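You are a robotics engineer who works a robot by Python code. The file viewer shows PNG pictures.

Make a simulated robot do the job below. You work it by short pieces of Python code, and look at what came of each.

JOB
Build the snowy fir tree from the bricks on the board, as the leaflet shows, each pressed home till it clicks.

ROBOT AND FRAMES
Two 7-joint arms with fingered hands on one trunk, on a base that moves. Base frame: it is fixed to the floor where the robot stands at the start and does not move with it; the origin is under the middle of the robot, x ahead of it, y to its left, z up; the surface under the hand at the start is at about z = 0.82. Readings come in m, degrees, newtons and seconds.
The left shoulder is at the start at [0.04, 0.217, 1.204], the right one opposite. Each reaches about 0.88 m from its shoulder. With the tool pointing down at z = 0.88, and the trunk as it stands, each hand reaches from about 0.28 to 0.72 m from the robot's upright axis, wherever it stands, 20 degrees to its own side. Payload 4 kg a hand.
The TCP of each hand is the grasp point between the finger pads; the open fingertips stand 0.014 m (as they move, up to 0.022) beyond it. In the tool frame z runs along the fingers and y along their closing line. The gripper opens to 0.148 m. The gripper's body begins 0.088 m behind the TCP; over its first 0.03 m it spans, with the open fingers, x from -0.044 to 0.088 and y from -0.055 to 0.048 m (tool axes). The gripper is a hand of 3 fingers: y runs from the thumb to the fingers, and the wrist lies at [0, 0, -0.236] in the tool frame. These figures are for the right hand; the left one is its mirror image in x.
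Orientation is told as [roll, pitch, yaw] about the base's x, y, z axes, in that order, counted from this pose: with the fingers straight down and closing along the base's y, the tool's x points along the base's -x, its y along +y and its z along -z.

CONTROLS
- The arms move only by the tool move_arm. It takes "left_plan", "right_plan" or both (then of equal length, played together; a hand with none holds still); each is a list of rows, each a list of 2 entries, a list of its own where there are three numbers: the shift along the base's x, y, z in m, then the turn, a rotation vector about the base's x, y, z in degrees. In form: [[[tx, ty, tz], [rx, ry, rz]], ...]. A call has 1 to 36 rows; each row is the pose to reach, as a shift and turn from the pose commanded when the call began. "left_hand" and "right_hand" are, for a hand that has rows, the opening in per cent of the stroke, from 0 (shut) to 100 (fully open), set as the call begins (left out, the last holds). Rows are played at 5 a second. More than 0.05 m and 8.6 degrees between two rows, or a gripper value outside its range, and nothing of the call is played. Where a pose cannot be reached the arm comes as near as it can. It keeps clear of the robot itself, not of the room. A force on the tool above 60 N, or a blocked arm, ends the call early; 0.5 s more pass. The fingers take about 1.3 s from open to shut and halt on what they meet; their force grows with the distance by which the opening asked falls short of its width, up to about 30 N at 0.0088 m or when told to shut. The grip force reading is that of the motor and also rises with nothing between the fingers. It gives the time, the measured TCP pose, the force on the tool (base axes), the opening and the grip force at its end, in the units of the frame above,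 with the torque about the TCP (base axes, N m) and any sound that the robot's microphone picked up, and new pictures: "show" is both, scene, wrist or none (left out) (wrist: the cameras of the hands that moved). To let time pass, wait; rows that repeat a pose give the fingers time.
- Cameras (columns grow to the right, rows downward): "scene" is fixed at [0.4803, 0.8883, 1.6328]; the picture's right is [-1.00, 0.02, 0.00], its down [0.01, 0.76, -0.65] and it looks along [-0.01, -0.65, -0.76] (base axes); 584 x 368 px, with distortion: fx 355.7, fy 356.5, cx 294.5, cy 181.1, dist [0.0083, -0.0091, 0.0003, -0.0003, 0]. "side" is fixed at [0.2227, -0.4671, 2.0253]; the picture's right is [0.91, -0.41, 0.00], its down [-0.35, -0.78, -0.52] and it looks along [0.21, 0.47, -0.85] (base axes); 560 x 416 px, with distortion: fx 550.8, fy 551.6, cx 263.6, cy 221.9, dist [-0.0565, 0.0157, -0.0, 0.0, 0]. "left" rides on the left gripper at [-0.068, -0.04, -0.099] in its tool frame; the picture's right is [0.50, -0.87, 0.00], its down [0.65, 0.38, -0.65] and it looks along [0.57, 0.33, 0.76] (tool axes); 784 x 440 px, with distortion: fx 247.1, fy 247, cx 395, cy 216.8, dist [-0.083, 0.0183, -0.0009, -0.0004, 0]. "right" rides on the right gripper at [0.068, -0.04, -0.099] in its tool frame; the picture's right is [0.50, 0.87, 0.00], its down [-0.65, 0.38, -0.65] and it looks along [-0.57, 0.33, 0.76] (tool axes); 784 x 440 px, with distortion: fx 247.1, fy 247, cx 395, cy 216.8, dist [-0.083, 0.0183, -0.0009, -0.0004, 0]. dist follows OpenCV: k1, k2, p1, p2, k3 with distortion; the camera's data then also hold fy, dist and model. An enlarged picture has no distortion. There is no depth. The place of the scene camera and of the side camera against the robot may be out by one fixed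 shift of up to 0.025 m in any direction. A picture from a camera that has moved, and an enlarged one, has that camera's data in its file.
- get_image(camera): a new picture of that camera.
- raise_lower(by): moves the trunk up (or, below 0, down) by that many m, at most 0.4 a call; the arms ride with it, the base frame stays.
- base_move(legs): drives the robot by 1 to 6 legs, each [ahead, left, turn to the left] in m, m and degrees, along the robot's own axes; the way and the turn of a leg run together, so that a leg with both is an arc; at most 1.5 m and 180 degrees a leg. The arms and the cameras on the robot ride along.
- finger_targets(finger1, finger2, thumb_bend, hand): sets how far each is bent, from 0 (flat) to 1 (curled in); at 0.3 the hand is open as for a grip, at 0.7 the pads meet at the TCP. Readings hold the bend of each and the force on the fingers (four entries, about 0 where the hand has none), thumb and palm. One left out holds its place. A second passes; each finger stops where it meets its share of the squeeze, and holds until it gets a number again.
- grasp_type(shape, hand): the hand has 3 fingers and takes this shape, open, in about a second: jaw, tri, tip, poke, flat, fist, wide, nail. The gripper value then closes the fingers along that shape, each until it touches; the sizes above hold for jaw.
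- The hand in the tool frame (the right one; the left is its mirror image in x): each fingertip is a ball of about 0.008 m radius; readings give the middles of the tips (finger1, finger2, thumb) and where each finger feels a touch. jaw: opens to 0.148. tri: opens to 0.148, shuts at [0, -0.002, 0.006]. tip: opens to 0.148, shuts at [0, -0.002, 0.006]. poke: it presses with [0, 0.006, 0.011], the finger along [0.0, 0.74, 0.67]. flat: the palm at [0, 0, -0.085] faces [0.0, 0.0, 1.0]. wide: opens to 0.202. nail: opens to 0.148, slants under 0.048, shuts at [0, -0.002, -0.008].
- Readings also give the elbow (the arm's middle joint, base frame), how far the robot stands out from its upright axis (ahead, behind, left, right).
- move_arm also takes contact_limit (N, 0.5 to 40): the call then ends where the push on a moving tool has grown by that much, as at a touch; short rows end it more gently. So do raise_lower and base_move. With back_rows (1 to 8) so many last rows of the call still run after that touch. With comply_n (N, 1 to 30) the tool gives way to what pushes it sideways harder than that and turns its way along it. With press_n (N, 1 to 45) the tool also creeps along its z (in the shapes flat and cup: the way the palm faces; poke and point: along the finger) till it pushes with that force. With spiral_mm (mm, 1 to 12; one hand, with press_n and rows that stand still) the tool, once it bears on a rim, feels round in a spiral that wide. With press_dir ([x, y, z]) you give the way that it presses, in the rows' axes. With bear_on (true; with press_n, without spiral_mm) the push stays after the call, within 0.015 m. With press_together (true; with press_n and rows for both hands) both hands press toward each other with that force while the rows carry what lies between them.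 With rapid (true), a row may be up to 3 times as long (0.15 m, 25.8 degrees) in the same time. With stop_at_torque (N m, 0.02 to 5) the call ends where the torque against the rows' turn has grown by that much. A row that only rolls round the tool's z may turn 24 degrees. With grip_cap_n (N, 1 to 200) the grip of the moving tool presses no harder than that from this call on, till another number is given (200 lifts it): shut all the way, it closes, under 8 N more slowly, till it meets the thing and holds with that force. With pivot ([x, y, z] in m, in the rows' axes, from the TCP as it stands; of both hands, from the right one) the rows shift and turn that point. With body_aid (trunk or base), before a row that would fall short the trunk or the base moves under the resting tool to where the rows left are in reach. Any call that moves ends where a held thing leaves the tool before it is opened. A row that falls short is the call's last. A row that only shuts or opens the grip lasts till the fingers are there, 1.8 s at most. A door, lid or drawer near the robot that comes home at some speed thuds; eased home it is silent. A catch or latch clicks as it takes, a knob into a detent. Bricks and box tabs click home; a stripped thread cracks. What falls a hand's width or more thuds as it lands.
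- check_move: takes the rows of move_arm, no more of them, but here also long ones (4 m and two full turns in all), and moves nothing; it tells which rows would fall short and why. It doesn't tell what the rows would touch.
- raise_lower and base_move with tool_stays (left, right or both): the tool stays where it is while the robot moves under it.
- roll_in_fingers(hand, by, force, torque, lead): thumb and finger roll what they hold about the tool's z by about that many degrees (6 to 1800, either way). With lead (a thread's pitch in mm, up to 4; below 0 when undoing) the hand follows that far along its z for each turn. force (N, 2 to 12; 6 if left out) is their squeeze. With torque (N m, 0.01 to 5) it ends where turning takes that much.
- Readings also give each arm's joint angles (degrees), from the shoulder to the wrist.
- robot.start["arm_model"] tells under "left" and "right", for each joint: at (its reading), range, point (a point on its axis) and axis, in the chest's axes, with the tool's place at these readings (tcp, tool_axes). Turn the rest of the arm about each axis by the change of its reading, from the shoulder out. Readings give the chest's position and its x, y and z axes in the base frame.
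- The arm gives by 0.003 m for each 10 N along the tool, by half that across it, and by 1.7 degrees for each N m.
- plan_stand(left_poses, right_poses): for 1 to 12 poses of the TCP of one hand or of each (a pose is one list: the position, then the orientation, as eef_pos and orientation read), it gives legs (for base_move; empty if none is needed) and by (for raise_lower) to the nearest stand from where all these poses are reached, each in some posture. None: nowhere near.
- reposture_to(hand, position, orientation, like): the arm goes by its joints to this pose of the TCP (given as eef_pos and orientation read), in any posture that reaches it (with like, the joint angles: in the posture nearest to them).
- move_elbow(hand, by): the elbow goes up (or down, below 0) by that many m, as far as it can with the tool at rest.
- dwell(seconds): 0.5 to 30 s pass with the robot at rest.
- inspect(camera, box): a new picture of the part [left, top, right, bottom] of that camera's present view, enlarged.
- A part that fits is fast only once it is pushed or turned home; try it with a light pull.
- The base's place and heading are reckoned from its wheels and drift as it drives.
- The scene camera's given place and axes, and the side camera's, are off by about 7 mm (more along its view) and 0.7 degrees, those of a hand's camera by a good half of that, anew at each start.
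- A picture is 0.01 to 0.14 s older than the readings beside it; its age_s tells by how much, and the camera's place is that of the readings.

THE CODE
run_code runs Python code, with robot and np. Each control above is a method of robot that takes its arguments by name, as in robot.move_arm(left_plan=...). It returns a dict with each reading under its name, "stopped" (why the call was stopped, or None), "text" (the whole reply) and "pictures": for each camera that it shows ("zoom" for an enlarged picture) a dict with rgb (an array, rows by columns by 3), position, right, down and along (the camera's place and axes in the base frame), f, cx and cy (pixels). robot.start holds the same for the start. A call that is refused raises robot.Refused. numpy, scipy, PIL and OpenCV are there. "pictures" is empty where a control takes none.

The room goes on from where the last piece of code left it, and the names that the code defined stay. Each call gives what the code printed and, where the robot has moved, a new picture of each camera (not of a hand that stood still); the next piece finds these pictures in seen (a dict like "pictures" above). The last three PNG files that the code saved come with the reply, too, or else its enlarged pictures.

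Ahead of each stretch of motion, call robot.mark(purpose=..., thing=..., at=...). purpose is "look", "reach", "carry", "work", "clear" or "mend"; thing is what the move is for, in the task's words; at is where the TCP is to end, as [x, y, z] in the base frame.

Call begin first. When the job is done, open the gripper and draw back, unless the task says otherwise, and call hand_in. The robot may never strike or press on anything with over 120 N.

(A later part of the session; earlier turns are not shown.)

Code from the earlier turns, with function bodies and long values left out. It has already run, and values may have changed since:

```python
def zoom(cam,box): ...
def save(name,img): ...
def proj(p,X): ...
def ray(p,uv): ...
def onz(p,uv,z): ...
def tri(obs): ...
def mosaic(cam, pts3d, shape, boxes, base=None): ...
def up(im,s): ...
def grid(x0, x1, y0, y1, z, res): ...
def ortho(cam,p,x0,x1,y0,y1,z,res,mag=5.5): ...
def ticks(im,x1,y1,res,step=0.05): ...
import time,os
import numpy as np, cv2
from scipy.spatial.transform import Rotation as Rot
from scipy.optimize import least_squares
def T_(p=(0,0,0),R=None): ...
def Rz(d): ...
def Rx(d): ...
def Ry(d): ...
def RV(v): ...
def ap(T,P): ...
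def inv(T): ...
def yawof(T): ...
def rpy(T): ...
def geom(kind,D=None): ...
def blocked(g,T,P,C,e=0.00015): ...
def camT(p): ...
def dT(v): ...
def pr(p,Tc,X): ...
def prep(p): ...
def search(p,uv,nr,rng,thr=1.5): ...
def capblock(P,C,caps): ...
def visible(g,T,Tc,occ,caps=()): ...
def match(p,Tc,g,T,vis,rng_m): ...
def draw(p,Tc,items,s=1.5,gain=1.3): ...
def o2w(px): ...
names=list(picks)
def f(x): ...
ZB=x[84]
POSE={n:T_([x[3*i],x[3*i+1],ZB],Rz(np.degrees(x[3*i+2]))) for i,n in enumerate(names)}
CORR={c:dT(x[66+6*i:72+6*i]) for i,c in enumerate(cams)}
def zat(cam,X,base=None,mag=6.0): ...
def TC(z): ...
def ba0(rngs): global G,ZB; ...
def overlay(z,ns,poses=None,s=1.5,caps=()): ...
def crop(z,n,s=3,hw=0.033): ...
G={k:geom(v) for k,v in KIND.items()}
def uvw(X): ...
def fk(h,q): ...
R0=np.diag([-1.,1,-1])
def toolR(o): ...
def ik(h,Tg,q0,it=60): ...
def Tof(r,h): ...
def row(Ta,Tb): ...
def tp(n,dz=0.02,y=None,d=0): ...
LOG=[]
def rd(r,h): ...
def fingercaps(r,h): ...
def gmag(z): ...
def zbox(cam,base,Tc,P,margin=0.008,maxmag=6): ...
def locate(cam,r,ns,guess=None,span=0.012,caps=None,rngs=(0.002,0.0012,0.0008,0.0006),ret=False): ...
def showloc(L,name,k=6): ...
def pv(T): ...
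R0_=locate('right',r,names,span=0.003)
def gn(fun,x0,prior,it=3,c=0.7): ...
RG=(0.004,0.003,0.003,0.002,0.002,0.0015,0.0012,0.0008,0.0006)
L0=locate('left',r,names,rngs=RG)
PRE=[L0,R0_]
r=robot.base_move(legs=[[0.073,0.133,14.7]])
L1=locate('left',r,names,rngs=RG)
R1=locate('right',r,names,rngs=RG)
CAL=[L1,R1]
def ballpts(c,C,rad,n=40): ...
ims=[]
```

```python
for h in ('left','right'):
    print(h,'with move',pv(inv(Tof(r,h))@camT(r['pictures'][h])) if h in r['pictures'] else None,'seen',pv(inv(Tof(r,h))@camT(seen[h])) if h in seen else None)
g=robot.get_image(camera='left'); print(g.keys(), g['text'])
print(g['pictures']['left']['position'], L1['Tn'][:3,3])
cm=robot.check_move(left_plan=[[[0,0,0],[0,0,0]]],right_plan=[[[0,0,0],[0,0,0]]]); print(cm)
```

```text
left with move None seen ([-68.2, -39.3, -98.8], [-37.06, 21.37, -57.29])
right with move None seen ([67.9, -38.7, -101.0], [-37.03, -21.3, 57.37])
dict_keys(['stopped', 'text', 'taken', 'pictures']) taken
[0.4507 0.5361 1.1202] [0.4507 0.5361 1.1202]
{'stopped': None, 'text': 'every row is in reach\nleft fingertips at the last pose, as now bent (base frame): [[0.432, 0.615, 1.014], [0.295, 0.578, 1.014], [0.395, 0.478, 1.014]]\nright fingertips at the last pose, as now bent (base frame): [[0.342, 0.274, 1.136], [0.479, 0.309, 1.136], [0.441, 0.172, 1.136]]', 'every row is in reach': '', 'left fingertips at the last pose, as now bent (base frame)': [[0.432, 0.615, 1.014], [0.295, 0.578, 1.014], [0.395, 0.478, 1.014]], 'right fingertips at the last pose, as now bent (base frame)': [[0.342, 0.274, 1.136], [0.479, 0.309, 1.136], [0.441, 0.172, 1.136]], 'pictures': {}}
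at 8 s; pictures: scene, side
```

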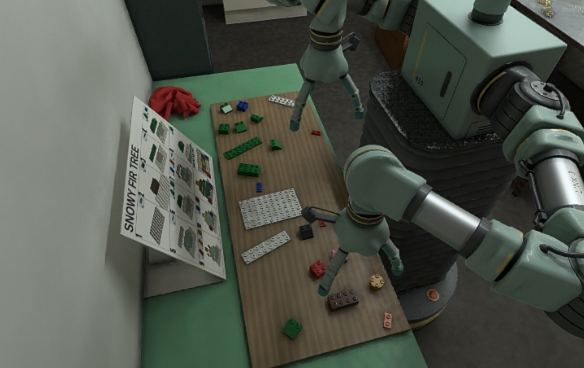

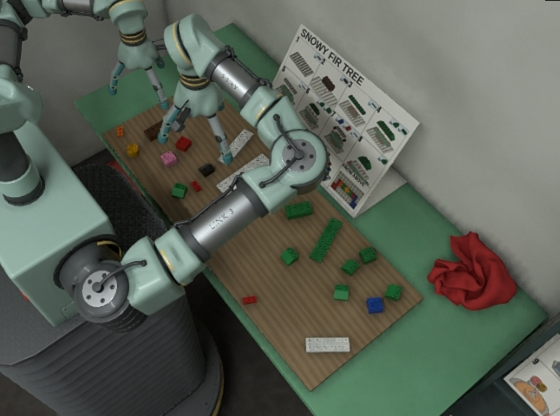

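```python
capP={('left','left'):{0:(151,203),2:(281,192)},('right','right'):{0:(265,300),2:(75,289)},
('scene','left'):{0:(276,130),1:(173,158)},('scene','right'):{0:(166,81),1:(254,65)},
('side','left'):{0:(238,112),1:(217,117),2:(139,103)},('side','right'):{0:(227,94),2:(138,70)}}
LL={'left':L1,'right':R1}; cobs=[]
for (cam,h),d in capP.items():
    L=LL[h]; base=robot.get_image(camera=cam)['pictures'][cam]; fixed=cam in('scene','side')
    Tt=L['Tc']@inv(CORR[h])@inv(L['Tn'])@L['Tt'] if fixed else L['Tt']
    Tc=camT(base)@CORR[cam] if fixed else camT(base)
    for i,px in d.items():
        t=np.array(r[h+'_fingertips'][i]); c=ap(Tt,t); z=zbox(cam,base,Tc,ballpts(c,Tc[:3,3],0.008),0.008)
        u=pr(z,Tc,c[None])[0]+(np.array(px)-199.5)*((140 if fixed else 420)/400)
        Ttrue=Tc if fixed else L['Tc']
        er=np.r_[t[:2]/np.hypot(*t[:2]),0]; et=np.array([-er[1],er[0],0])
        sg=np.sign((ap(inv(Tt),Tc[:3,3])-t)@et)
        cobs.append((h,z,Ttrue,u,t,er,et*sg))
def f(x):
    res=[]
    for h,z,Tc,u,t,er,et in cobs:
        o=x[3:6] if h=='left' else x[6:9]
        Tt=T_(LL[h]['Tt'][:3,3]+o,Rz(x[9])@LL[h]['Tt'][:3,:3]); P=ap(Tt,t+er*x[0]+et*x[1]+[0,0,x[2]])
        dep=(P-Tc[:3,3])@Tc[:3,2]; res+=list((pr(z,Tc,P[None])[0]-u)*dep/z['f']*1000)
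    return np.r_[res,(x[5]+x[8])*1000,(x[9]-0.2)/1.0]
s=least_squares(f,np.r_[0.003,0.009,-0.012,np.zeros(7)]); print((s.x[:9]*1000).round(2),s.x[9]); print(s.fun.round(2))
for h,o in (('left',s.x[3:6]),('right',s.x[6:9])):
    Tt=T_(LL[h]['Tt'][:3,3]+o,Rz(s.x[9])@LL[h]['Tt'][:3,:3]); print(h,pv(inv(Tt)@LL[h]['Tc']))
```

```text
[ -3.65   8.6  -22.96  -0.21  -1.44  -0.38   1.46   0.1    0.38] 0.3445197189533188
[-0.29 -0.3  -0.39  0.08 -0.16 -0.45  0.09  0.59 -0.76 -0.19  0.1  -0.47
 -0.22 -0.04 -0.77 -0.31  0.06  0.17 -0.55  0.84 -0.43 -0.62 -0.42  0.78
 -0.74 -0.38  0.    0.14]
left ([-68.1, -38.3, -104.0], [-37.31, 21.49, -57.04])
right ([71.7, -37.9, -98.7], [-36.63, -21.34, 57.46])
at 8 s; pictures: 284_zoom.png, 286_zoom.png, 287_zoom.png
```

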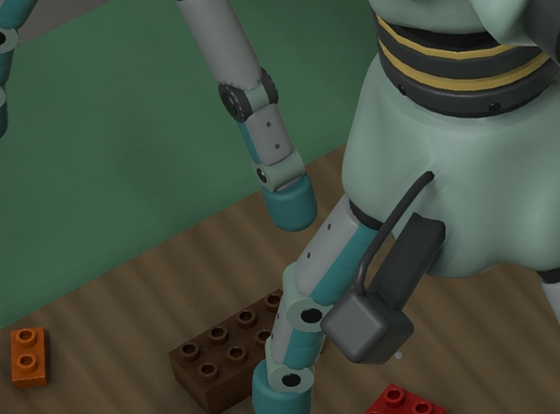

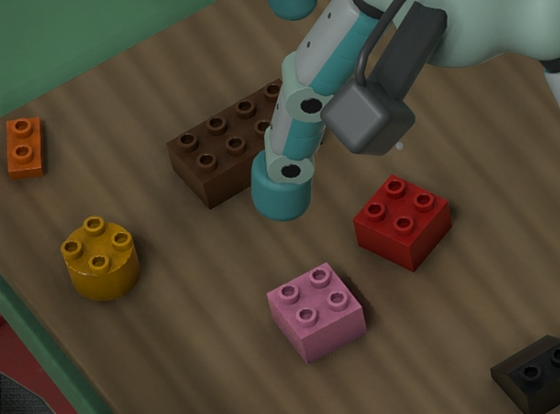

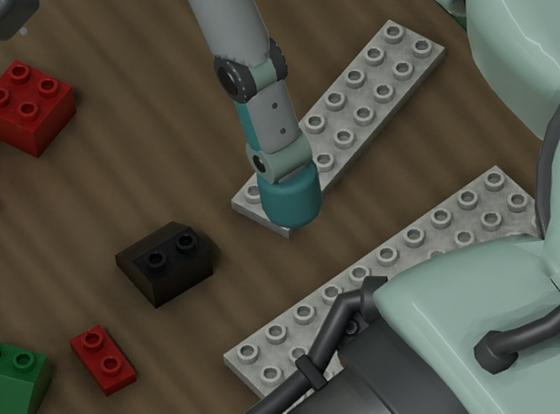

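```python
X={};Wm={}
for h,o in (('left',s.x[3:6]),('right',s.x[6:9])):
    Tt=T_(LL[h]['Tt'][:3,3]+o,Rz(s.x[9])@LL[h]['Tt'][:3,:3]); X[h]=inv(Tt)@LL[h]['Tc']; Wm[h]=Tt@inv(LL[h]['Tt'])
from scipy.spatial.transform import Slerp
ST={'r':r}
def cur(h): return Wm[h]@Tof(ST['r'],h)
def TT(p,o): return T_(p,toolR(o))
def ori(T): return Rot.from_matrix(T[:3,:3]@R0.T).as_euler('xyz',degrees=True).round(2)
def pathT(Ts,rad=0.04,n=60):
    # rounded polyline through poses -> dense list of (pos, rotation)
    P=[T[:3,3] for T in Ts];pts=[P[0]];par=[0.]
    for i in range(1,len(P)):
        if i<len(P)-1:
            l0=np.linalg.norm(P[i]-P[i-1])+1e-9;l1=np.linalg.norm(P[i+1]-P[i])+1e-9
            a=min(rad/l0,0.5);b=min(rad/l1,0.5);A=P[i]+(P[i-1]-P[i])*a;B=P[i]+(P[i+1]-P[i])*b
        else: a=0;A=P[i]
        p0,s0=pts[-1],par[-1]
        for t in np.linspace(0,1,n)[1:]: pts.append(p0+(A-p0)*t);par.append(s0+(i-a-s0)*t)
        if i<len(P)-1:
            for t in np.linspace(0,1,n)[1:]: pts.append((1-t)**2*A+2*t*(1-t)*P[i]+t*t*B);par.append((1-t)**2*(i-a)+2*t*(1-t)*i+t*t*(i+b))
    Rs=Slerp(np.arange(len(Ts)),Rot.from_matrix([T[:3,:3] for T in Ts]))(np.clip(par,0,len(Ts)-1))
    pts=np.array(pts);return pts,Rs
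def plan(Ts,step=0.035,astep=7.0,N=None,rad=0.04):
    pts,Rs=pathT(Ts,rad);da=np.degrees((Rs[1:]*Rs[:-1].inv()).magnitude())
    c=np.r_[0,np.cumsum(np.maximum(np.linalg.norm(np.diff(pts,axis=0),axis=1)/step,da/astep)+1e-9)]
    n=N or (int(np.ceil(c[-1]))+(2 if c[-1]>1.2 else 0))
    n=max(n,1);w=np.ones(n)
    if n>=3: w[0]=0.55;w[-1]=0.35
    if n>=5: w[-2]=0.75
    sN=np.cumsum(w)/w.sum()*c[-1];k=np.interp(sN,c,np.arange(len(c)))
    sl=Slerp(np.arange(len(c)),Rs)(k)
    return [T_([np.interp(kk,np.arange(len(c)),pts[:,j]) for j in range(3)],sl[i].as_matrix()) for i,kk in enumerate(k)]
def rows(h,Ts,T0=None):
    T0=cur(h) if T0 is None else T0;Wi=inv(Wm[h]);return [row(Wi@T0,Wi@T) for T in Ts]
def go(step=0.035,hold=0,check=True,rad=0.04,quiet=False,**kw):
    W={h:kw.pop(h) for h in ('left','right') if h in kw}
    N=max(len(plan([cur(h)]+list(w),step,rad=rad)) for h,w in W.items())
    pl={}
    for h,w in W.items():
        rr=rows(h,plan([cur(h)]+list(w),step,N=N,rad=rad));pl[h+'_plan']=rr+[rr[-1]]*hold
    if check:
        c=robot.check_move(**pl)
        if not c['text'].startswith('every row'): raise RuntimeError(c['text'])
    r=robot.move_arm(**pl,**kw);ST['r']=r;LOG.append(r)
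    for h,w in W.items():
        if not quiet or r['stopped']: st(h); print('  err',pv(T_(cur(h)[:3,3]-w[-1][:3,3],cur(h)[:3,:3]@w[-1][:3,:3].T)))
    snd(r)
    return r
def snd(r):
    for k,v in r.items():
        if k not in KEYS and k not in('taken',): print('  >>',k,v)
KEYS=set(r.keys())
def st(h):
    r=ST['r'];T=cur(h)
    print(h,'t',r['time'],'map',T[:3,3].round(4),ori(T),'F',r[h+'_force'],'M',r[h+'_ft_torque'],'w',r[h+'_width'],'gf',r[h+'_grip_force'],'stop',r['stopped'])
    print('  bend',r[h+'_bend'],'tips',(np.array(r[h+'_fingertips'])*1e3).round(1).tolist(),'ff',r[h+'_finger forces'],'q',np.round(r[h+'_joint angles']).tolist())
def gp(n,off,z,yaw=0,roll=0):
    # tool pose for piece n: TCP at local offset off, absolute height z, tool yaw relative to the piece
    T=POSE[n];p=ap(T,[off[0],off[1],0]);return T_([p[0],p[1],z],Rz(yawof(T)+yaw)@Rx(roll)@R0)
Tl=gp('brown',(0,0.008),ZB+0.065); Tr=gp('g28',(0,0.008),ZB+0.13)
robot.mark(purpose='reach',thing='brown 2x4 brick',at=Tl[:3,3].tolist())
mid=TT([0.55,0.10,1.07],[0,0,25])
r=go(left=[Tl],right=[mid,Tr],left_hand=45,right_hand=38,rad=0.1)
```

```text
left t 11.4 map [0.3726 0.5704 0.8968] [-0.3  -0.1  15.44] F [0.3, 0.0, 0.4] M [0.01, -0.02, 0.01] w 0.0652 gf 0.0 stop None
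  bend [0.52, 0.52, 0.52] tips [[-34.5, 20.4, 6.5], [35.3, 20.4, 5.8], [0.4, -41.2, 5.3]] ff [0.0, 0.0, 0.0, 0.0, 0.0, 0.0] q [84.0, 66.0, -96.0, 116.0, -127.0, 97.0, -67.0]
  err ([-0.8, 0.7, -0.5], [-0.26, -0.18, 0.34])
right t 11.4 map [0.6387 0.07   0.9628] [-0.2   0.1  36.94] F [-0.4, 0.1, 0.3] M [-0.01, 0.02, 0.03] w 0.0555 gf 0.0 stop None
  bend [0.55, 0.55, 0.55] tips [[31.8, 18.0, 5.5], [-30.7, 18.2, 6.3], [-0.1, -36.3, 6.8]] ff [0.0, 0.0, 0.0, 0.0, 0.0, 0.0] q [90.0, 38.0, -91.0, 91.0, -124.0, 108.0, 86.0]
  err ([-1.1, 0.8, 0.4], [-0.22, -0.04, -0.08])
  >> left joints allow a turn about the tool's z of [110.0, -270.0]
  >> right joints allow a turn about the tool's z of [110.0, -260.0]
at 11 s; pictures: scene, right, left, side
```

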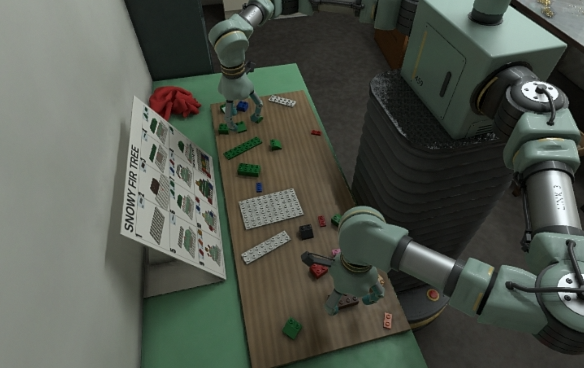

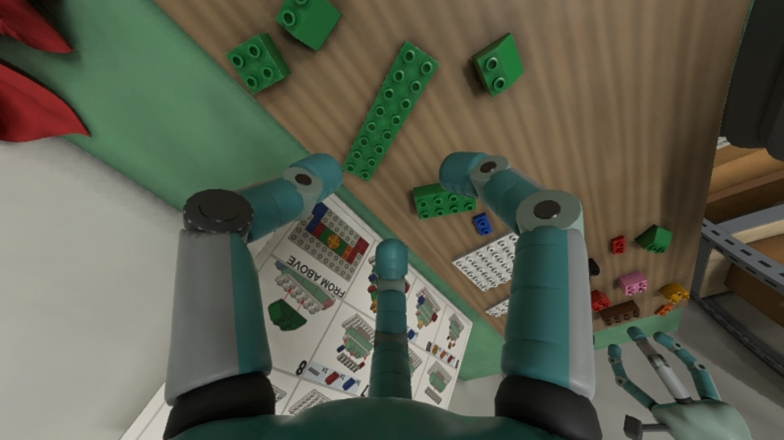

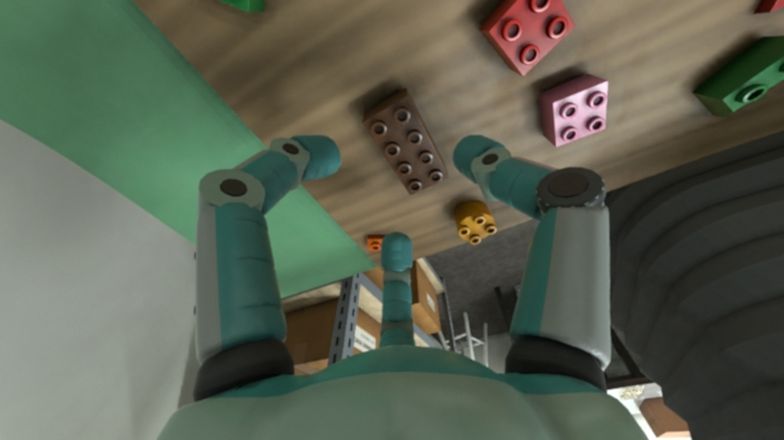

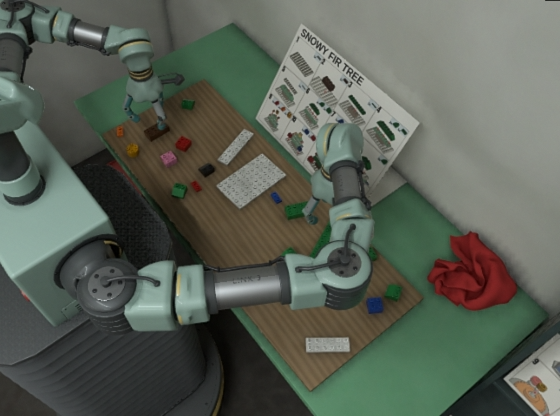

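```python
def fingercaps(r,h,T=None):
    T=cur(h) if T is None else T;caps=[]
    for t in r[h+'_fingertips']:
        t=np.array(t);rad=np.hypot(t[0],t[1]);d=np.r_[t[:2]/max(rad,1e-6),0]
        k1=t+[0,0,-0.023]+d*np.interp(rad,[0.008,0.04,0.082],[0.008,0.004,-0.003]);k2=d*np.interp(rad,[0.008,0.04,0.082],[0.040,0.059,0.068])+[0,0,-0.042];b=d*0.036+[0,0,-0.09]
        caps+=[(ap(T,t),ap(T,k1),0.011),(ap(T,k1),ap(T,k2),0.012),(ap(T,k2),ap(T,b),0.013)]
    caps.append((ap(T,[0,0,-0.135]),ap(T,[0,0,-0.26]),0.048))
    return caps
def hloc(h,ns=None,rngs=(0.003,0.002,0.0015,0.001,0.0007,0.0005),upd=True,maxd=0.35):
    base=robot.get_image(camera=h)['pictures'][h];T0=cur(h);Tc=T0@X[h];caps=fingercaps(ST['r'],h);Vs=[]
    for n in (ns or POSE):
        if np.linalg.norm(POSE[n][:3,3]-Tc[:3,3])>maxd: continue
        v=visible(G[n],POSE[n],Tc,[(G[m],POSE[m]) for m in POSE if m!=n],caps)
        if v.sum()<40: continue
        z=zbox(h,base,Tc,ap(POSE[n],G[n]['P'][v]),0.006)
        if z: Vs.append((n,z,v))
    x=np.zeros(6)
    for rg in rngs:
        M=[(n,z,match(z,T0@dT(x)@X[h],G[n],POSE[n],v,rg)) for n,z,v in Vs];M=[m for m in M if m[2]]
        def fun(x):
            Tc=T0@dT(x)@X[h]
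            return (np.concatenate([((pr(z,Tc,ap(POSE[n],G[n]['P'][m['idx']]))-m['q'])*m['nr']).sum(1) for n,z,m in M]),np.concatenate([m['w'] for n,z,m in M])/16)
        x,res,cov=gn(fun,x,np.array([0.003]*3+[0.003,0.003,0.005]))
    T=T0@dT(x);L=dict(cam=h,Tc=T@X[h],Tt=Tof(ST['r'],h),Vs=Vs,cov=cov)
    print(h,'loc',[n for n,z,m in M],'res',np.median(abs(res)).round(2),'n',len(res),'corr',pv(T_(T[:3,3]-T0[:3,3],T[:3,:3]@T0[:3,:3].T)),'->',T[:3,3].round(4),ori(T))
    if upd: Wm[h]=T@inv(Tof(ST['r'],h))
    CAL.append(L);return L
L2=hloc('left');R2=hloc('right');showloc(L2,'a.png',3)
b=robot.get_image(camera='scene')['pictures']['scene'];Tc=camT(b)@CORR['scene']
z=zbox('scene',b,Tc,ap(cur('right'),np.array([[0,0,0.02],[0,0,-0.1]])),0.05)
b2=robot.get_image(camera='side')['pictures']['side'];Tc2=camT(b2)@CORR['side']
z2=zbox('side',b2,Tc2,ap(cur('left'),np.array([[0,0,0.02],[0,0,-0.1]])),0.05)
def capdraw(z,Tc,h):
    it=[(ballpts(c,Tc[:3,3],q),(255,0,255)) for a,b_,q in fingercaps(ST['r'],h)[:-1] for c in (a,)]
    return draw(z,Tc,it,1.6)
save('b.png',capdraw(z,Tc,'right'));save('c.png',capdraw(z2,Tc2,'left'))
```

```text
left loc ['sE', 'o12', 'yel', 'r22', 'pink', 'brown'] res 0.52 n 1250 corr ([1.1, 0.6, -0.0], [0.02, 0.02, -0.06]) -> [0.3737 0.571  0.8968] [-0.28 -0.09 15.38]
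right loc ['g28', 'g24', 'g22', 'sA', 'sC'] res 0.45 n 1554 corr ([-0.4, -0.8, -0.5], [-0.15, -0.05, -0.06]) -> [0.6382 0.0691 0.9623] [-0.35  0.15 36.89]
at 11 s; pictures: a.png, b.png, c.png
```

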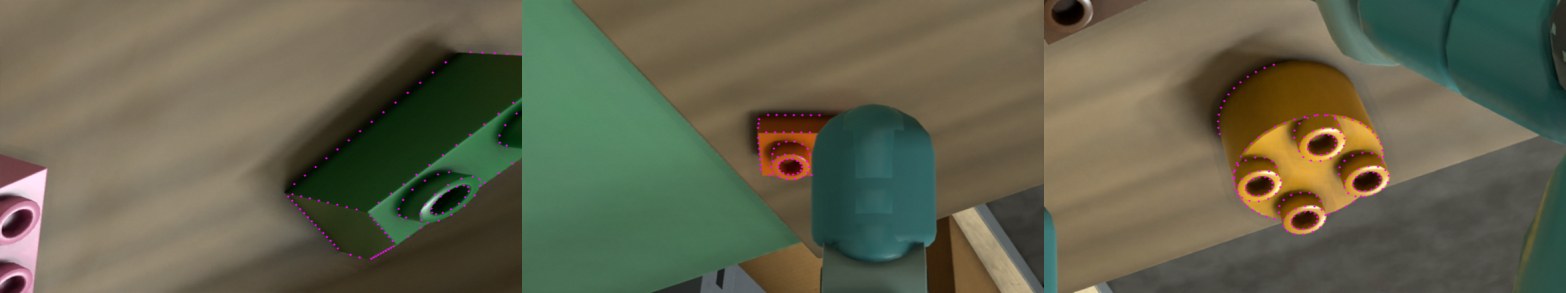

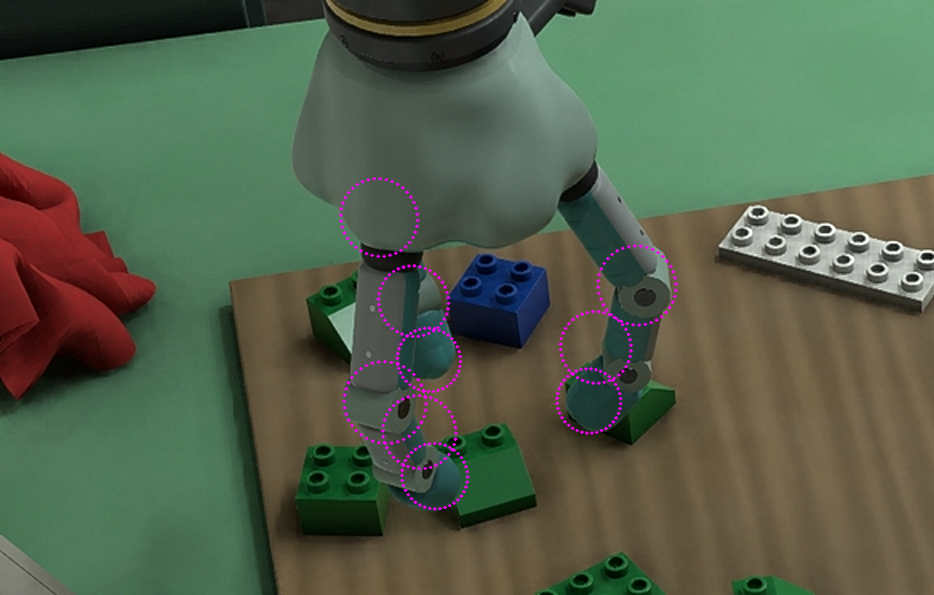

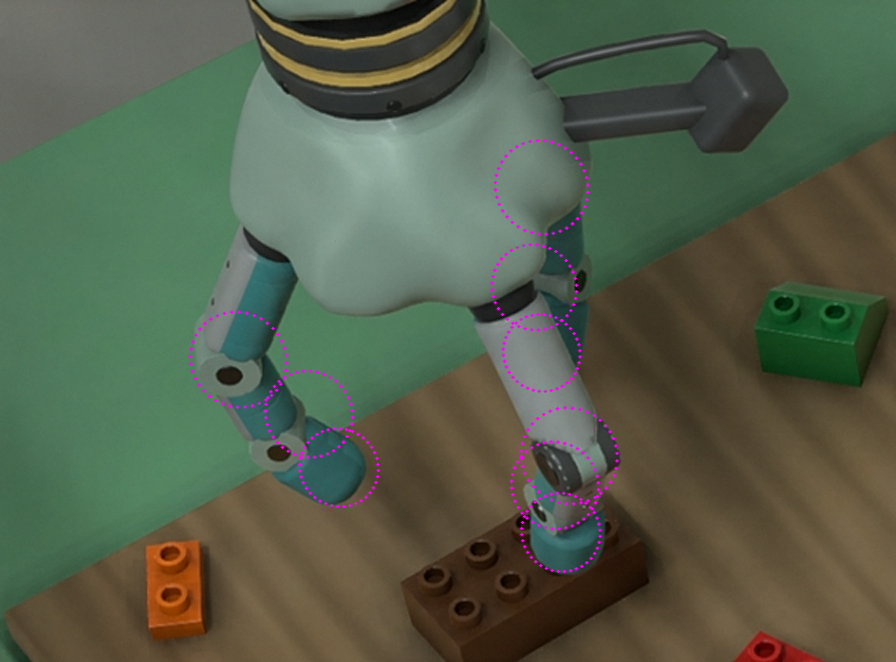

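```python
def capsT(T,tips,small=False):
    caps=[]
    for t in tips:
        t=np.array(t,float);rad=np.hypot(t[0],t[1]);d=np.r_[t[:2]/max(rad,1e-6),0]
        k1=t+[0,0,np.interp(rad,[0.008,0.04,0.082],[-0.013,-0.016,-0.023])]+d*np.interp(rad,[0.008,0.04,0.082],[0.019,0.016,-0.003])
        k2=d*np.interp(rad,[0.008,0.04,0.082],[0.045,0.062,0.068])+[0,0,-0.038];b=d*0.036+[0,0,-0.09]
        caps+=[(ap(T,t),ap(T,k1),0.008 if small else 0.0105),(ap(T,k1),ap(T,k2),0.011),(ap(T,k2),ap(T,b),0.012)]
    caps.append((ap(T,[0,0,-0.135]),ap(T,[0,0,-0.26]),0.05))
    return caps
def fingercaps(r,h,T=None): return capsT(cur(h) if T is None else T,r[h+'_fingertips'])
def tipsfor(h,rf,rt):
    sx=-1 if h=='left' else 1
    return [[sx*0.866*rf,0.5*rf,0.006],[-sx*0.866*rf,0.5*rf,0.006],[0,-rt,0.006]]
def clear(h,T,rf,rt,skip=(),poses=None):
    poses=poses or POSE;out=[];caps=capsT(T,tipsfor(h,rf,rt),True)
    sx=-1 if h=='left' else 1
    caps.append((ap(T,[sx*0.075,-0.043,-0.108]),ap(T,[sx*0.04,-0.02,-0.125]),0.02))
    caps+=[(ap(T,[0.035*np.cos(a),0.035*np.sin(a),-0.103]),ap(T,[0,0,-0.103]),0.018) for a in np.arange(6)*np.pi/3+np.pi/6]
    for n in poses:
        if n in skip: continue
        g=G[n];best=(1,None)
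        for i,(A,B,q) in enumerate(caps):
            p=ap(inv(poses[n]),A+(B-A)*np.linspace(0,1,8)[:,None])
            d=np.linalg.norm(np.maximum(np.abs(p-[0,0,g['h']/2])-[g['a'],g['b'],g['h']/2],0),axis=1).min()-q
            for s_ in g['studs']:
                d=min(d,(np.hypot(np.maximum(np.hypot(p[:,0]-s_[0],p[:,1]-s_[1])-0.0048,0),np.maximum(np.abs(p[:,2]-g['h']-0.0021)-0.0021,0))).min()-q)
            if d<best[0]: best=(d,i)
        if best[0]<0.015: out.append((n,round(float(best[0]*1000),1),best[1]))
    return out
Tg=gp('brown',(0,0.008),ZB+0.014); print(clear('left',Tg,0.041,0.041))
robot.mark(purpose='reach',thing='brown 2x4 brick',at=Tg[:3,3].tolist())
r=go(left=[gp('brown',(0,0.008),ZB+0.020)],step=0.02)
r=go(left=[gp('brown',(0,0.008),ZB+0.009)],step=0.0015,contact_limit=2)
print(r['text'][:300])
```

```text
[('brown', 5.3, 0)]
left t 12.9 map [0.3733 0.5703 0.8529] [3.200e-01 1.000e-02 1.498e+01] F [0.3, 0.3, 0.3] M [0.01, 0.0, -0.01] w 0.0653 gf 0.0 stop None
  bend [0.52, 0.52, 0.52] tips [[-34.5, 20.4, 6.5], [35.3, 20.4, 5.8], [0.4, -41.2, 5.3]] ff [0.0, 0.1, 0.0, 0.0, 0.0, 0.0] q [78.0, 64.0, -97.0, 115.0, -130.0, 91.0, -64.0]
  err ([-0.1, 0.6, 0.5], [0.31, 0.1, -0.13])
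  >> left joints allow a turn about the tool's z of [110.0, -260.0]
left t 15.0 map [0.3733 0.5677 0.8463] [ 0.22 -0.09 14.88] F [-2.3, -0.5, 18.9] M [-0.19, 0.09, -0.1] w 0.067 gf 0.1 stop None
  bend [0.52, 0.52, 0.52] tips [[-36.6, 20.6, 6.7], [35.6, 21.3, 6.4], [0.4, -41.2, 5.3]] ff [0.6, 0.8, 0.0, 0.0, 0.4, 0.0] q [77.0, 64.0, -97.0, 114.0, -130.0, 90.0, -64.0]
  err ([-0.1, -2.0, 4.9], [0.24, -0.03, -0.23])
  >> left_touch [[-0.0368, 0.021, 0.015], [0.0354, 0.0213, 0.0149], [0.0005, -0.0452, 0.0159]]
  >> left joints allow a turn about the tool's z of [120.0, -260.0]
time: 15.0
left_eef_pos: [0.3725, 0.5686, 0.8467]
left_orientation: [0.2, -0.1, 14.6]
left_force: [-2.3, -0.5, 18.9]
left_ft_torque: [-0.19, 0.09, -0.1]
left_width: 0.067
left_grip_force: 0.1
left_shape: jaw
left_bend: [0.52, 0.52, 0.52]
left_finger forces: [0.6, 0.8, 0.0, 0.0, 0.4, 0.0]
left_finger
at 15 s; pictures: scene, left, side
```

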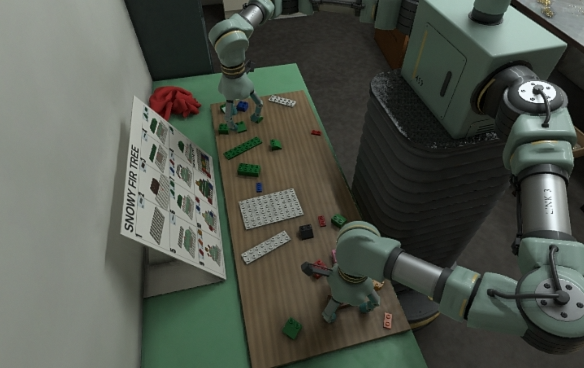

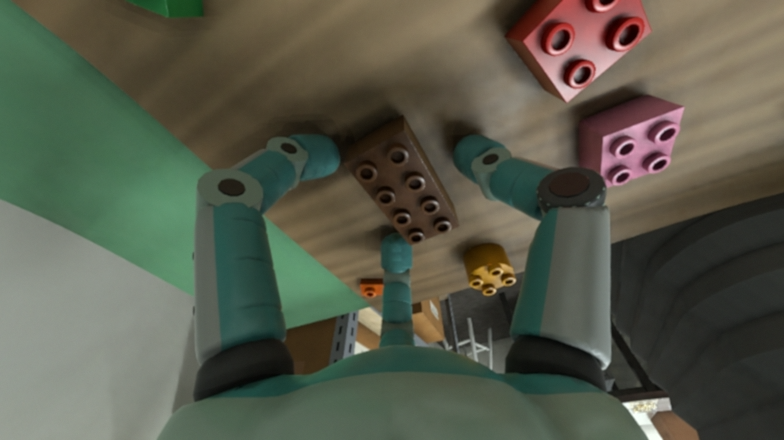

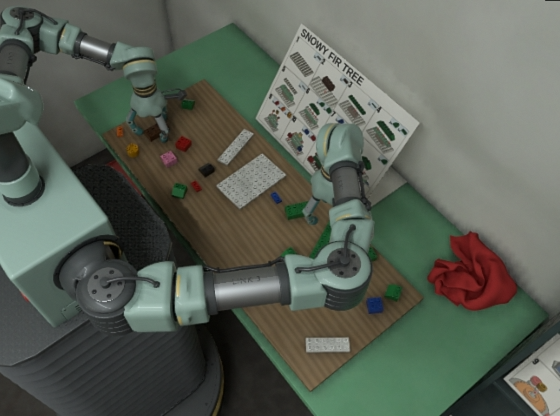

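```python
print(r['text'])
L3=hloc('left',upd=False)
```

```text
time: 15.0
left_eef_pos: [0.3725, 0.5686, 0.8467]
left_orientation: [0.2, -0.1, 14.6]
left_force: [-2.3, -0.5, 18.9]
left_ft_torque: [-0.19, 0.09, -0.1]
left_width: 0.067
left_grip_force: 0.1
left_shape: jaw
left_bend: [0.52, 0.52, 0.52]
left_finger forces: [0.6, 0.8, 0.0, 0.0, 0.4, 0.0]
left_fingertips: [[-0.0366, 0.0206, 0.0067], [0.0356, 0.0213, 0.0064], [0.0004, -0.0412, 0.0053]]
left_touch: [[-0.0368, 0.021, 0.015], [0.0354, 0.0213, 0.0149], [0.0005, -0.0452, 0.0159]]
left_joint angles: [77.1, 63.8, -97.0, 114.0, -130.0, 89.9, -64.2]
left_elbow: [0.1399, 0.7087, 1.1597]
right_eef_pos: [0.634, 0.0672, 0.9638]
right_orientation: [-0.2, 0.1, 36.6]
right_force: [0.3, 0.9, -0.4]
right_ft_torque: [0.04, -0.01, 0.02]
right_width: 0.0555
right_grip_force: 0.1
right_shape: jaw
right_bend: [0.55, 0.55, 0.55]
right_finger forces: [0.0, 0.0, 0.0, 0.0, 0.0, 0.0]
right_fingertips: [[0.0318, 0.018, 0.0055], [-0.0307, 0.0182, 0.0063], [-0.0001, -0.0363, 0.0068]]
right_joint angles: [90.3, 37.6, -91.3, 90.6, -124.5, 107.9, 86.4]
right_elbow: [0.4968, -0.1806, 1.2111]
left joints allow a turn about the tool's z of: [120.0, -260.0]
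trunk travel left (down, up): [-0.376, 0.129]
robot x, y, heading: [0.0558, 0.1405, 14.2]
stands out: [0.598, 0.276, 0.601, 0.484]
chest position: [0.0605, 0.1391, 1.2034]
chest axes: [[0.9684, 0.2492, -0.0032], [-0.2492, 0.9684, 0.0002], [0.0031, 0.0006, 1.0]]
left loc ['o12', 'yel', 'r22', 'pink', 'brown'] res 0.38 n 1064 corr ([0.1, 0.3, 0.2], [-0.11, -0.15, -0.11]) -> [0.3733 0.568  0.8465] [ 0.08 -0.2  14.77]
at 15 s; pictures: 316_zoom.png, 317_zoom.png, 318_zoom.png
```

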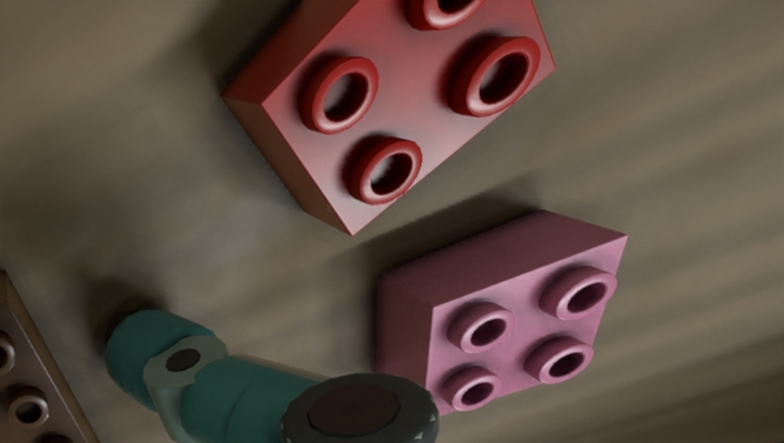

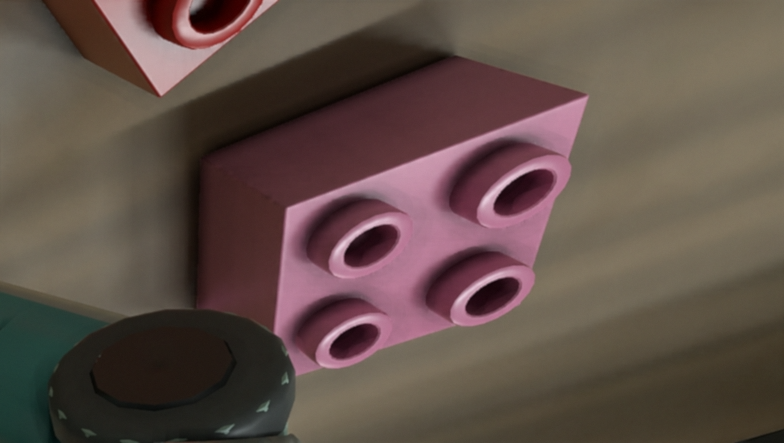

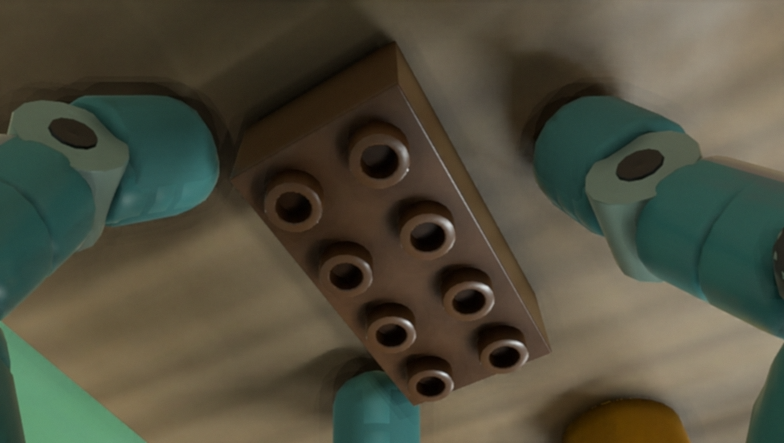

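```python
def cmd_tips(h,d=(0,0,0)):
    c=robot.check_move(**{h+'_plan':[[list(map(float,d)),[0,0,0]]]})
    return np.array([v for k,v in c.items() if 'fingertips' in k][0])
def cmd_off(h):
    ds=(np.arange(5)-2)*0.0002
    m=np.mean([cmd_tips(h,(d,d,d))-d for d in ds],0)
    return ((m-ap(Tof(ST['r'],h),np.array(ST['r'][h+'_fingertips'])))*1000).round(1)
t0=time.time();print(cmd_off('left'),cmd_off('right'),time.time()-t0)
```

```text
[[-0.5  1.8 -5.3]
 [-0.1  1.1 -5.3]
 [ 0.5  1.7 -6.5]] [[ 2.3  1.1 -0.5]
 [ 1.8  0.7  0.4]
 [ 1.3  0.9  0.7]] 1.2269978523254395
at 15 s; pictures: scene, side
```

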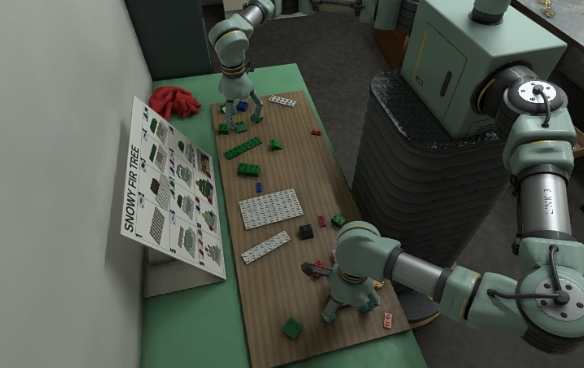

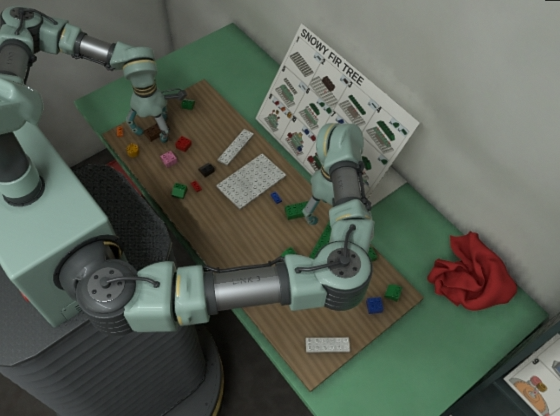

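```python
def mv(h,rws,**kw):
    if 'hand' in kw: kw[h+'_hand']=kw.pop('hand')
    r=robot.move_arm(**{h+'_plan':[[list(map(float,a)),list(map(float,b))] for a,b in rws]},**kw);ST['r']=r;LOG.append(r);st(h);snd(r);return r
KEYS|={'left joints allow a turn about the tool\'s z of','right joints allow a turn about the tool\'s z of'}
Z3=[0,0,0]
r=mv('left',[([0,0,0.007],Z3),([0,0,0.0112],Z3)])
r=mv('left',[(Z3,Z3)],hand=0)
```

```text
left t 16.1 map [0.3743 0.569  0.8529] [3.200e-01 1.000e-02 1.498e+01] F [-0.4, -0.7, 1.1] M [0.0, -0.02, -0.01] w 0.0659 gf 0.1 stop None
  bend [0.52, 0.52, 0.52] tips [[-36.6, 20.6, 6.7], [35.6, 21.3, 6.4], [0.4, -41.2, 5.3]] ff [0.0, 0.1, 0.0, 0.0, 0.0, 0.0] q [78.0, 64.0, -97.0, 115.0, -130.0, 91.0, -64.0]
left t 17.6 map [0.374  0.5671 0.8537] [ 0.22 -0.09 14.98] F [0.0, 0.7, 4.3] M [-0.04, 0.06, -0.02] w 0.0312 gf 0.0 stop None
  bend [0.6, 0.6, 0.62] tips [[-21.5, 14.8, 7.9], [22.2, 14.6, 6.5], [0.6, -26.5, 6.3]] ff [0.1, 0.0, 0.0, 0.1, 0.1, 0.0] q [78.0, 64.0, -97.0, 115.0, -130.0, 91.0, -64.0]
  >> left_mean force [0.02, -0.43, 1.61]
  >> right_mean force [0.1, 0.01, -0.15]
at 18 s; pictures: scene, left, side
```

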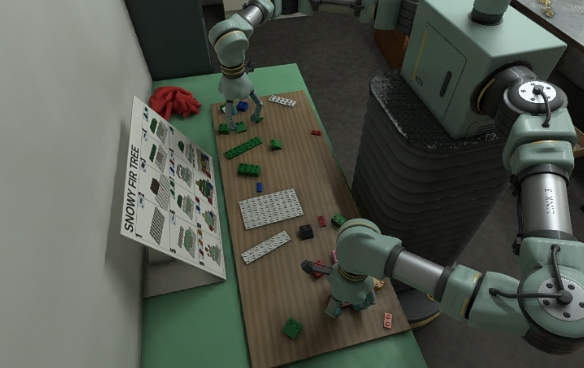

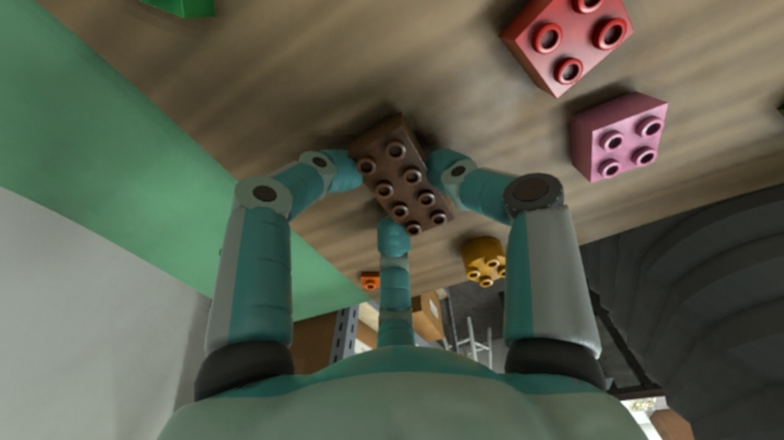

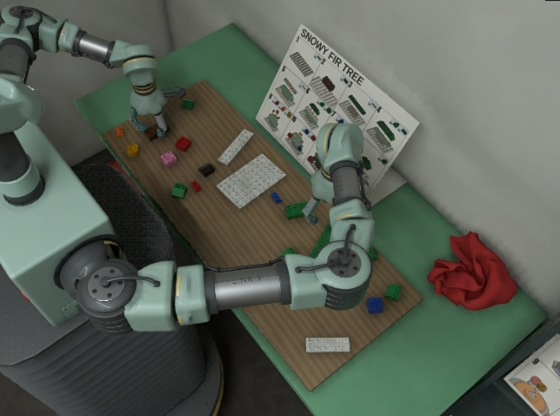

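```python
print(r['text'])
z=zoom('left',[310,95,490,265]); save('a.png',up(z['rgb']*1.4,1.6))
def fixz(cam,P,margin=0.02):
    b=robot.get_image(camera=cam)['pictures'][cam];Tc=camT(b)@CORR[cam];return zbox(cam,b,Tc,np.atleast_2d(P),margin)
z1=fixz('scene',POSE['brown'][:3,3]+[0,0,0.02]);z2=fixz('side',POSE['brown'][:3,3]+[0,0,0.02])
save('b.png',np.hstack([up(z1['rgb'][:360]*1.4,1.5),up(z2['rgb'][27:387]*1.4,1.5)]))
```

```text
time: 17.6
left_eef_pos: [0.3732, 0.568, 0.8541]
left_orientation: [0.2, -0.1, 14.7]
left_force: [0.0, 0.7, 4.3]
left_mean force: [0.02, -0.43, 1.61]
left_ft_torque: [-0.04, 0.06, -0.02]
left_width: 0.0312
left_grip_force: 0.0
left_shape: jaw
left_bend: [0.6, 0.6, 0.62]
left_finger forces: [0.1, 0.0, 0.0, 0.1, 0.1, 0.0]
left_fingertips: [[-0.0215, 0.0148, 0.0079], [0.0222, 0.0146, 0.0065], [0.0006, -0.0265, 0.0063]]
left_joint angles: [78.1, 64.1, -96.8, 114.7, -129.9, 91.1, -64.3]
left_elbow: [0.1415, 0.7079, 1.1629]
right_eef_pos: [0.6358, 0.0676, 0.9633]
right_orientation: [-0.2, 0.1, 36.6]
right_force: [-0.2, 0.3, 0.7]
right_mean force: [0.1, 0.01, -0.15]
right_ft_torque: [-0.02, 0.0, -0.03]
right_width: 0.0555
right_grip_force: 0.1
right_shape: jaw
right_bend: [0.55, 0.55, 0.55]
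right_finger forces: [0.0, 0.0, 0.0, 0.0, 0.1, 0.1]
right_fingertips: [[0.0318, 0.018, 0.0055], [-0.0307, 0.0182, 0.0063], [-0.0001, -0.0363, 0.0068]]
right_joint angles: [90.3, 37.7, -91.3, 90.7, -124.5, 107.9, 86.4]
right_elbow: [0.4965, -0.1773, 1.2056]
left joints allow a turn about the tool's z of: [110.0, -260.0]
trunk travel left (down, up): [-0.376, 0.129]
robot x, y, heading: [0.0558, 0.1405, 14.2]
stands out: [0.599, 0.276, 0.602, 0.484]
chest position: [0.0613, 0.1394, 1.2042]
chest axes: [[0.9685, 0.2492, -0.0041], [-0.2492, 0.9685, -0.0004], [0.0039, 0.0014, 1.0]]
at 18 s; pictures: a.png, b.png
```

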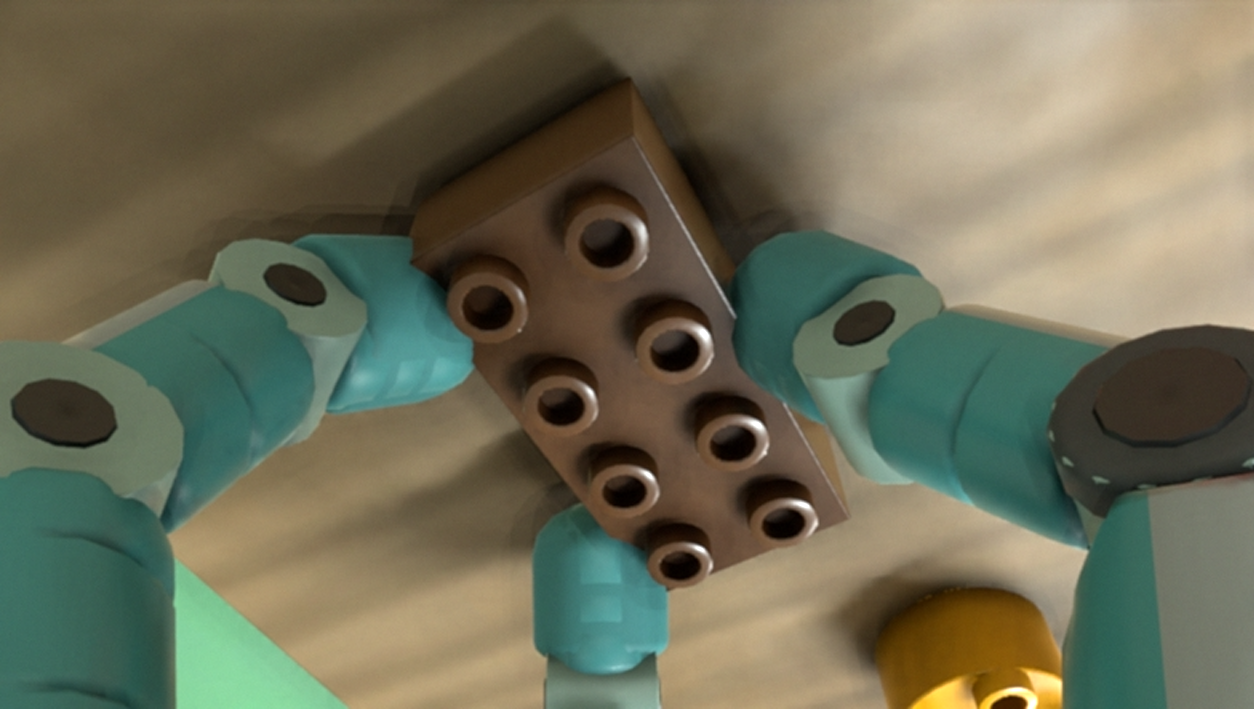

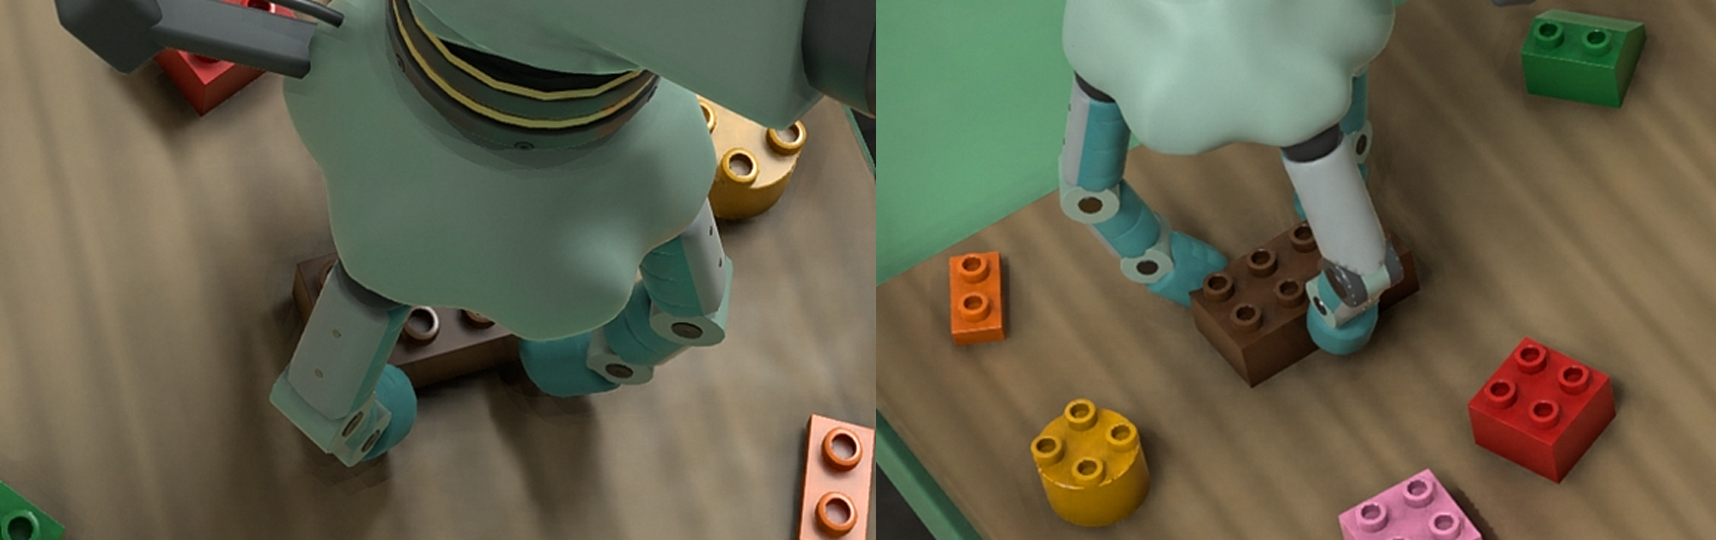

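```python
def fitp(n,T,views,prior=(0.002,0.002,0.002,0.05,0.05,0.08),rngs=(0.003,0.002,0.0015,0.001,0.0007,0.0005),caps=(),others=None,verbose=True):
    # views: list of (z,Tc); returns the piece pose in the map
    occ=[(G[m],POSE[m]) for m in (others if others is not None else POSE) if m!=n]
    x=np.zeros(6);prior=np.array(prior);C=T_([0,0,G[n]['h']/2])
    Tx=lambda x:T@C@dT(x)@inv(C)
    for rg in rngs:
        M=[(z,Tc,match(z,Tc,G[n],Tx(x),visible(G[n],Tx(x),Tc,occ,caps),rg)) for z,Tc in views];M=[m for m in M if m[2]]
        def fun(x):
            return (np.concatenate([((pr(z,Tc,ap(Tx(x),G[n]['P'][m['idx']]))-m['q'])*m['nr']).sum(1) for z,Tc,m in M]),np.concatenate([m['w'] for z,Tc,m in M])/9)
        x,res,cov=gn(fun,x,prior)
    if verbose: print(n,'fit res',np.median(abs(res)).round(2),'n',len(res),'d',(x[:3]*1e3).round(1),np.degrees(x[3:]).round(1),'sd',(np.sqrt(np.diag(cov))[:3]*1e3).round(2))
    return Tx(x)
HELD={}
F0=np.diag([-1.,1,-1,1])
def inhand(h,n,guess=None,name='a.png',**kw):
    T=cur(h);Tc=T@X[h];Tg=guess if guess is not None else (T@HELD[h][1] if h in HELD else POSE[n])
    base=robot.get_image(camera=h)['pictures'][h];z=zbox(h,base,Tc,ap(Tg,G[n]['P']),0.008);caps=fingercaps(ST['r'],h)
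    Tp=fitp(n,Tg,[(z,Tc)],caps=caps,**kw);POSE[n]=Tp;HELD[h]=(n,inv(T)@Tp)
    print('  in tool (yaw-0 axes)',pv(F0@HELD[h][1]),' map',Tp[:3,3].round(4),rpy(Tp).round(2))
    v=visible(G[n],Tp,Tc,[],caps)
    it=[(ap(Tp,G[n]['P'][v]),(255,0,255))]+[(ballpts(ap(T,t),Tc[:3,3],0.008),(255,255,0)) for t in ST['r'][h+'_fingertips']]
    im=draw(z,Tc,it,1.2,1.5)
    if name: save(name,im)
    return im
inhand('left','brown');
robot.mark(purpose='carry',thing='brown 2x4 brick',at=(POSE['base'][:3,3]+[0,0,0.045]).tolist())
r=mv('left',[([0,0,0.006],Z3),([0,0,0.02],Z3),([0,0,0.035],Z3)])
inhand('left','brown',name='b.png');
```

```text
brown fit res 0.25 n 380 d [ 0.1  0.4 -0.3] [ 0.3  0.  -0.1] sd [0.18 0.11 0.26]
  in tool (yaw-0 axes) ([0.2, -4.9, -21.6], [0.05, 0.1, 0.02])  map [0.3754 0.5625 0.8321] [2.7e-01 1.0e-02 1.5e+01]
left t 18.9 map [0.3741 0.5675 0.8872] [-0.18  0.21 14.88] F [-0.5, -0.1, 0.4] M [-0.02, -0.03, 0.04] w 0.0291 gf 30.5 stop None
  bend [0.71, 0.7, 0.61] tips [[-3.6, 12.4, 1.9], [7.3, 12.7, 0.6], [-0.1, -24.5, 4.9]] ff [28.1, 26.2, 0.0, 0.0, 31.7, 0.0] q [82.0, 65.0, -96.0, 116.0, -128.0, 96.0, -66.0]
  >> left_touch [[-0.0004, 0.0106, 0.0068], [0.0034, 0.0105, 0.006], [0.0001, -0.0237, 0.0064]]
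brown fit res 0.28 n 354 d [-0.7 -2.2 -0.4] [-7.5 -1.5  0.4] sd [0.18 0.11 0.26]
  in tool (yaw-0 axes) ([-0.3, -8.3, -21.9], [-7.44, -1.37, 0.46])  map [0.3758 0.5593 0.8653] [-7.62 -1.12 15.43]
at 19 s; pictures: scene, left, side, a.png, b.png
```

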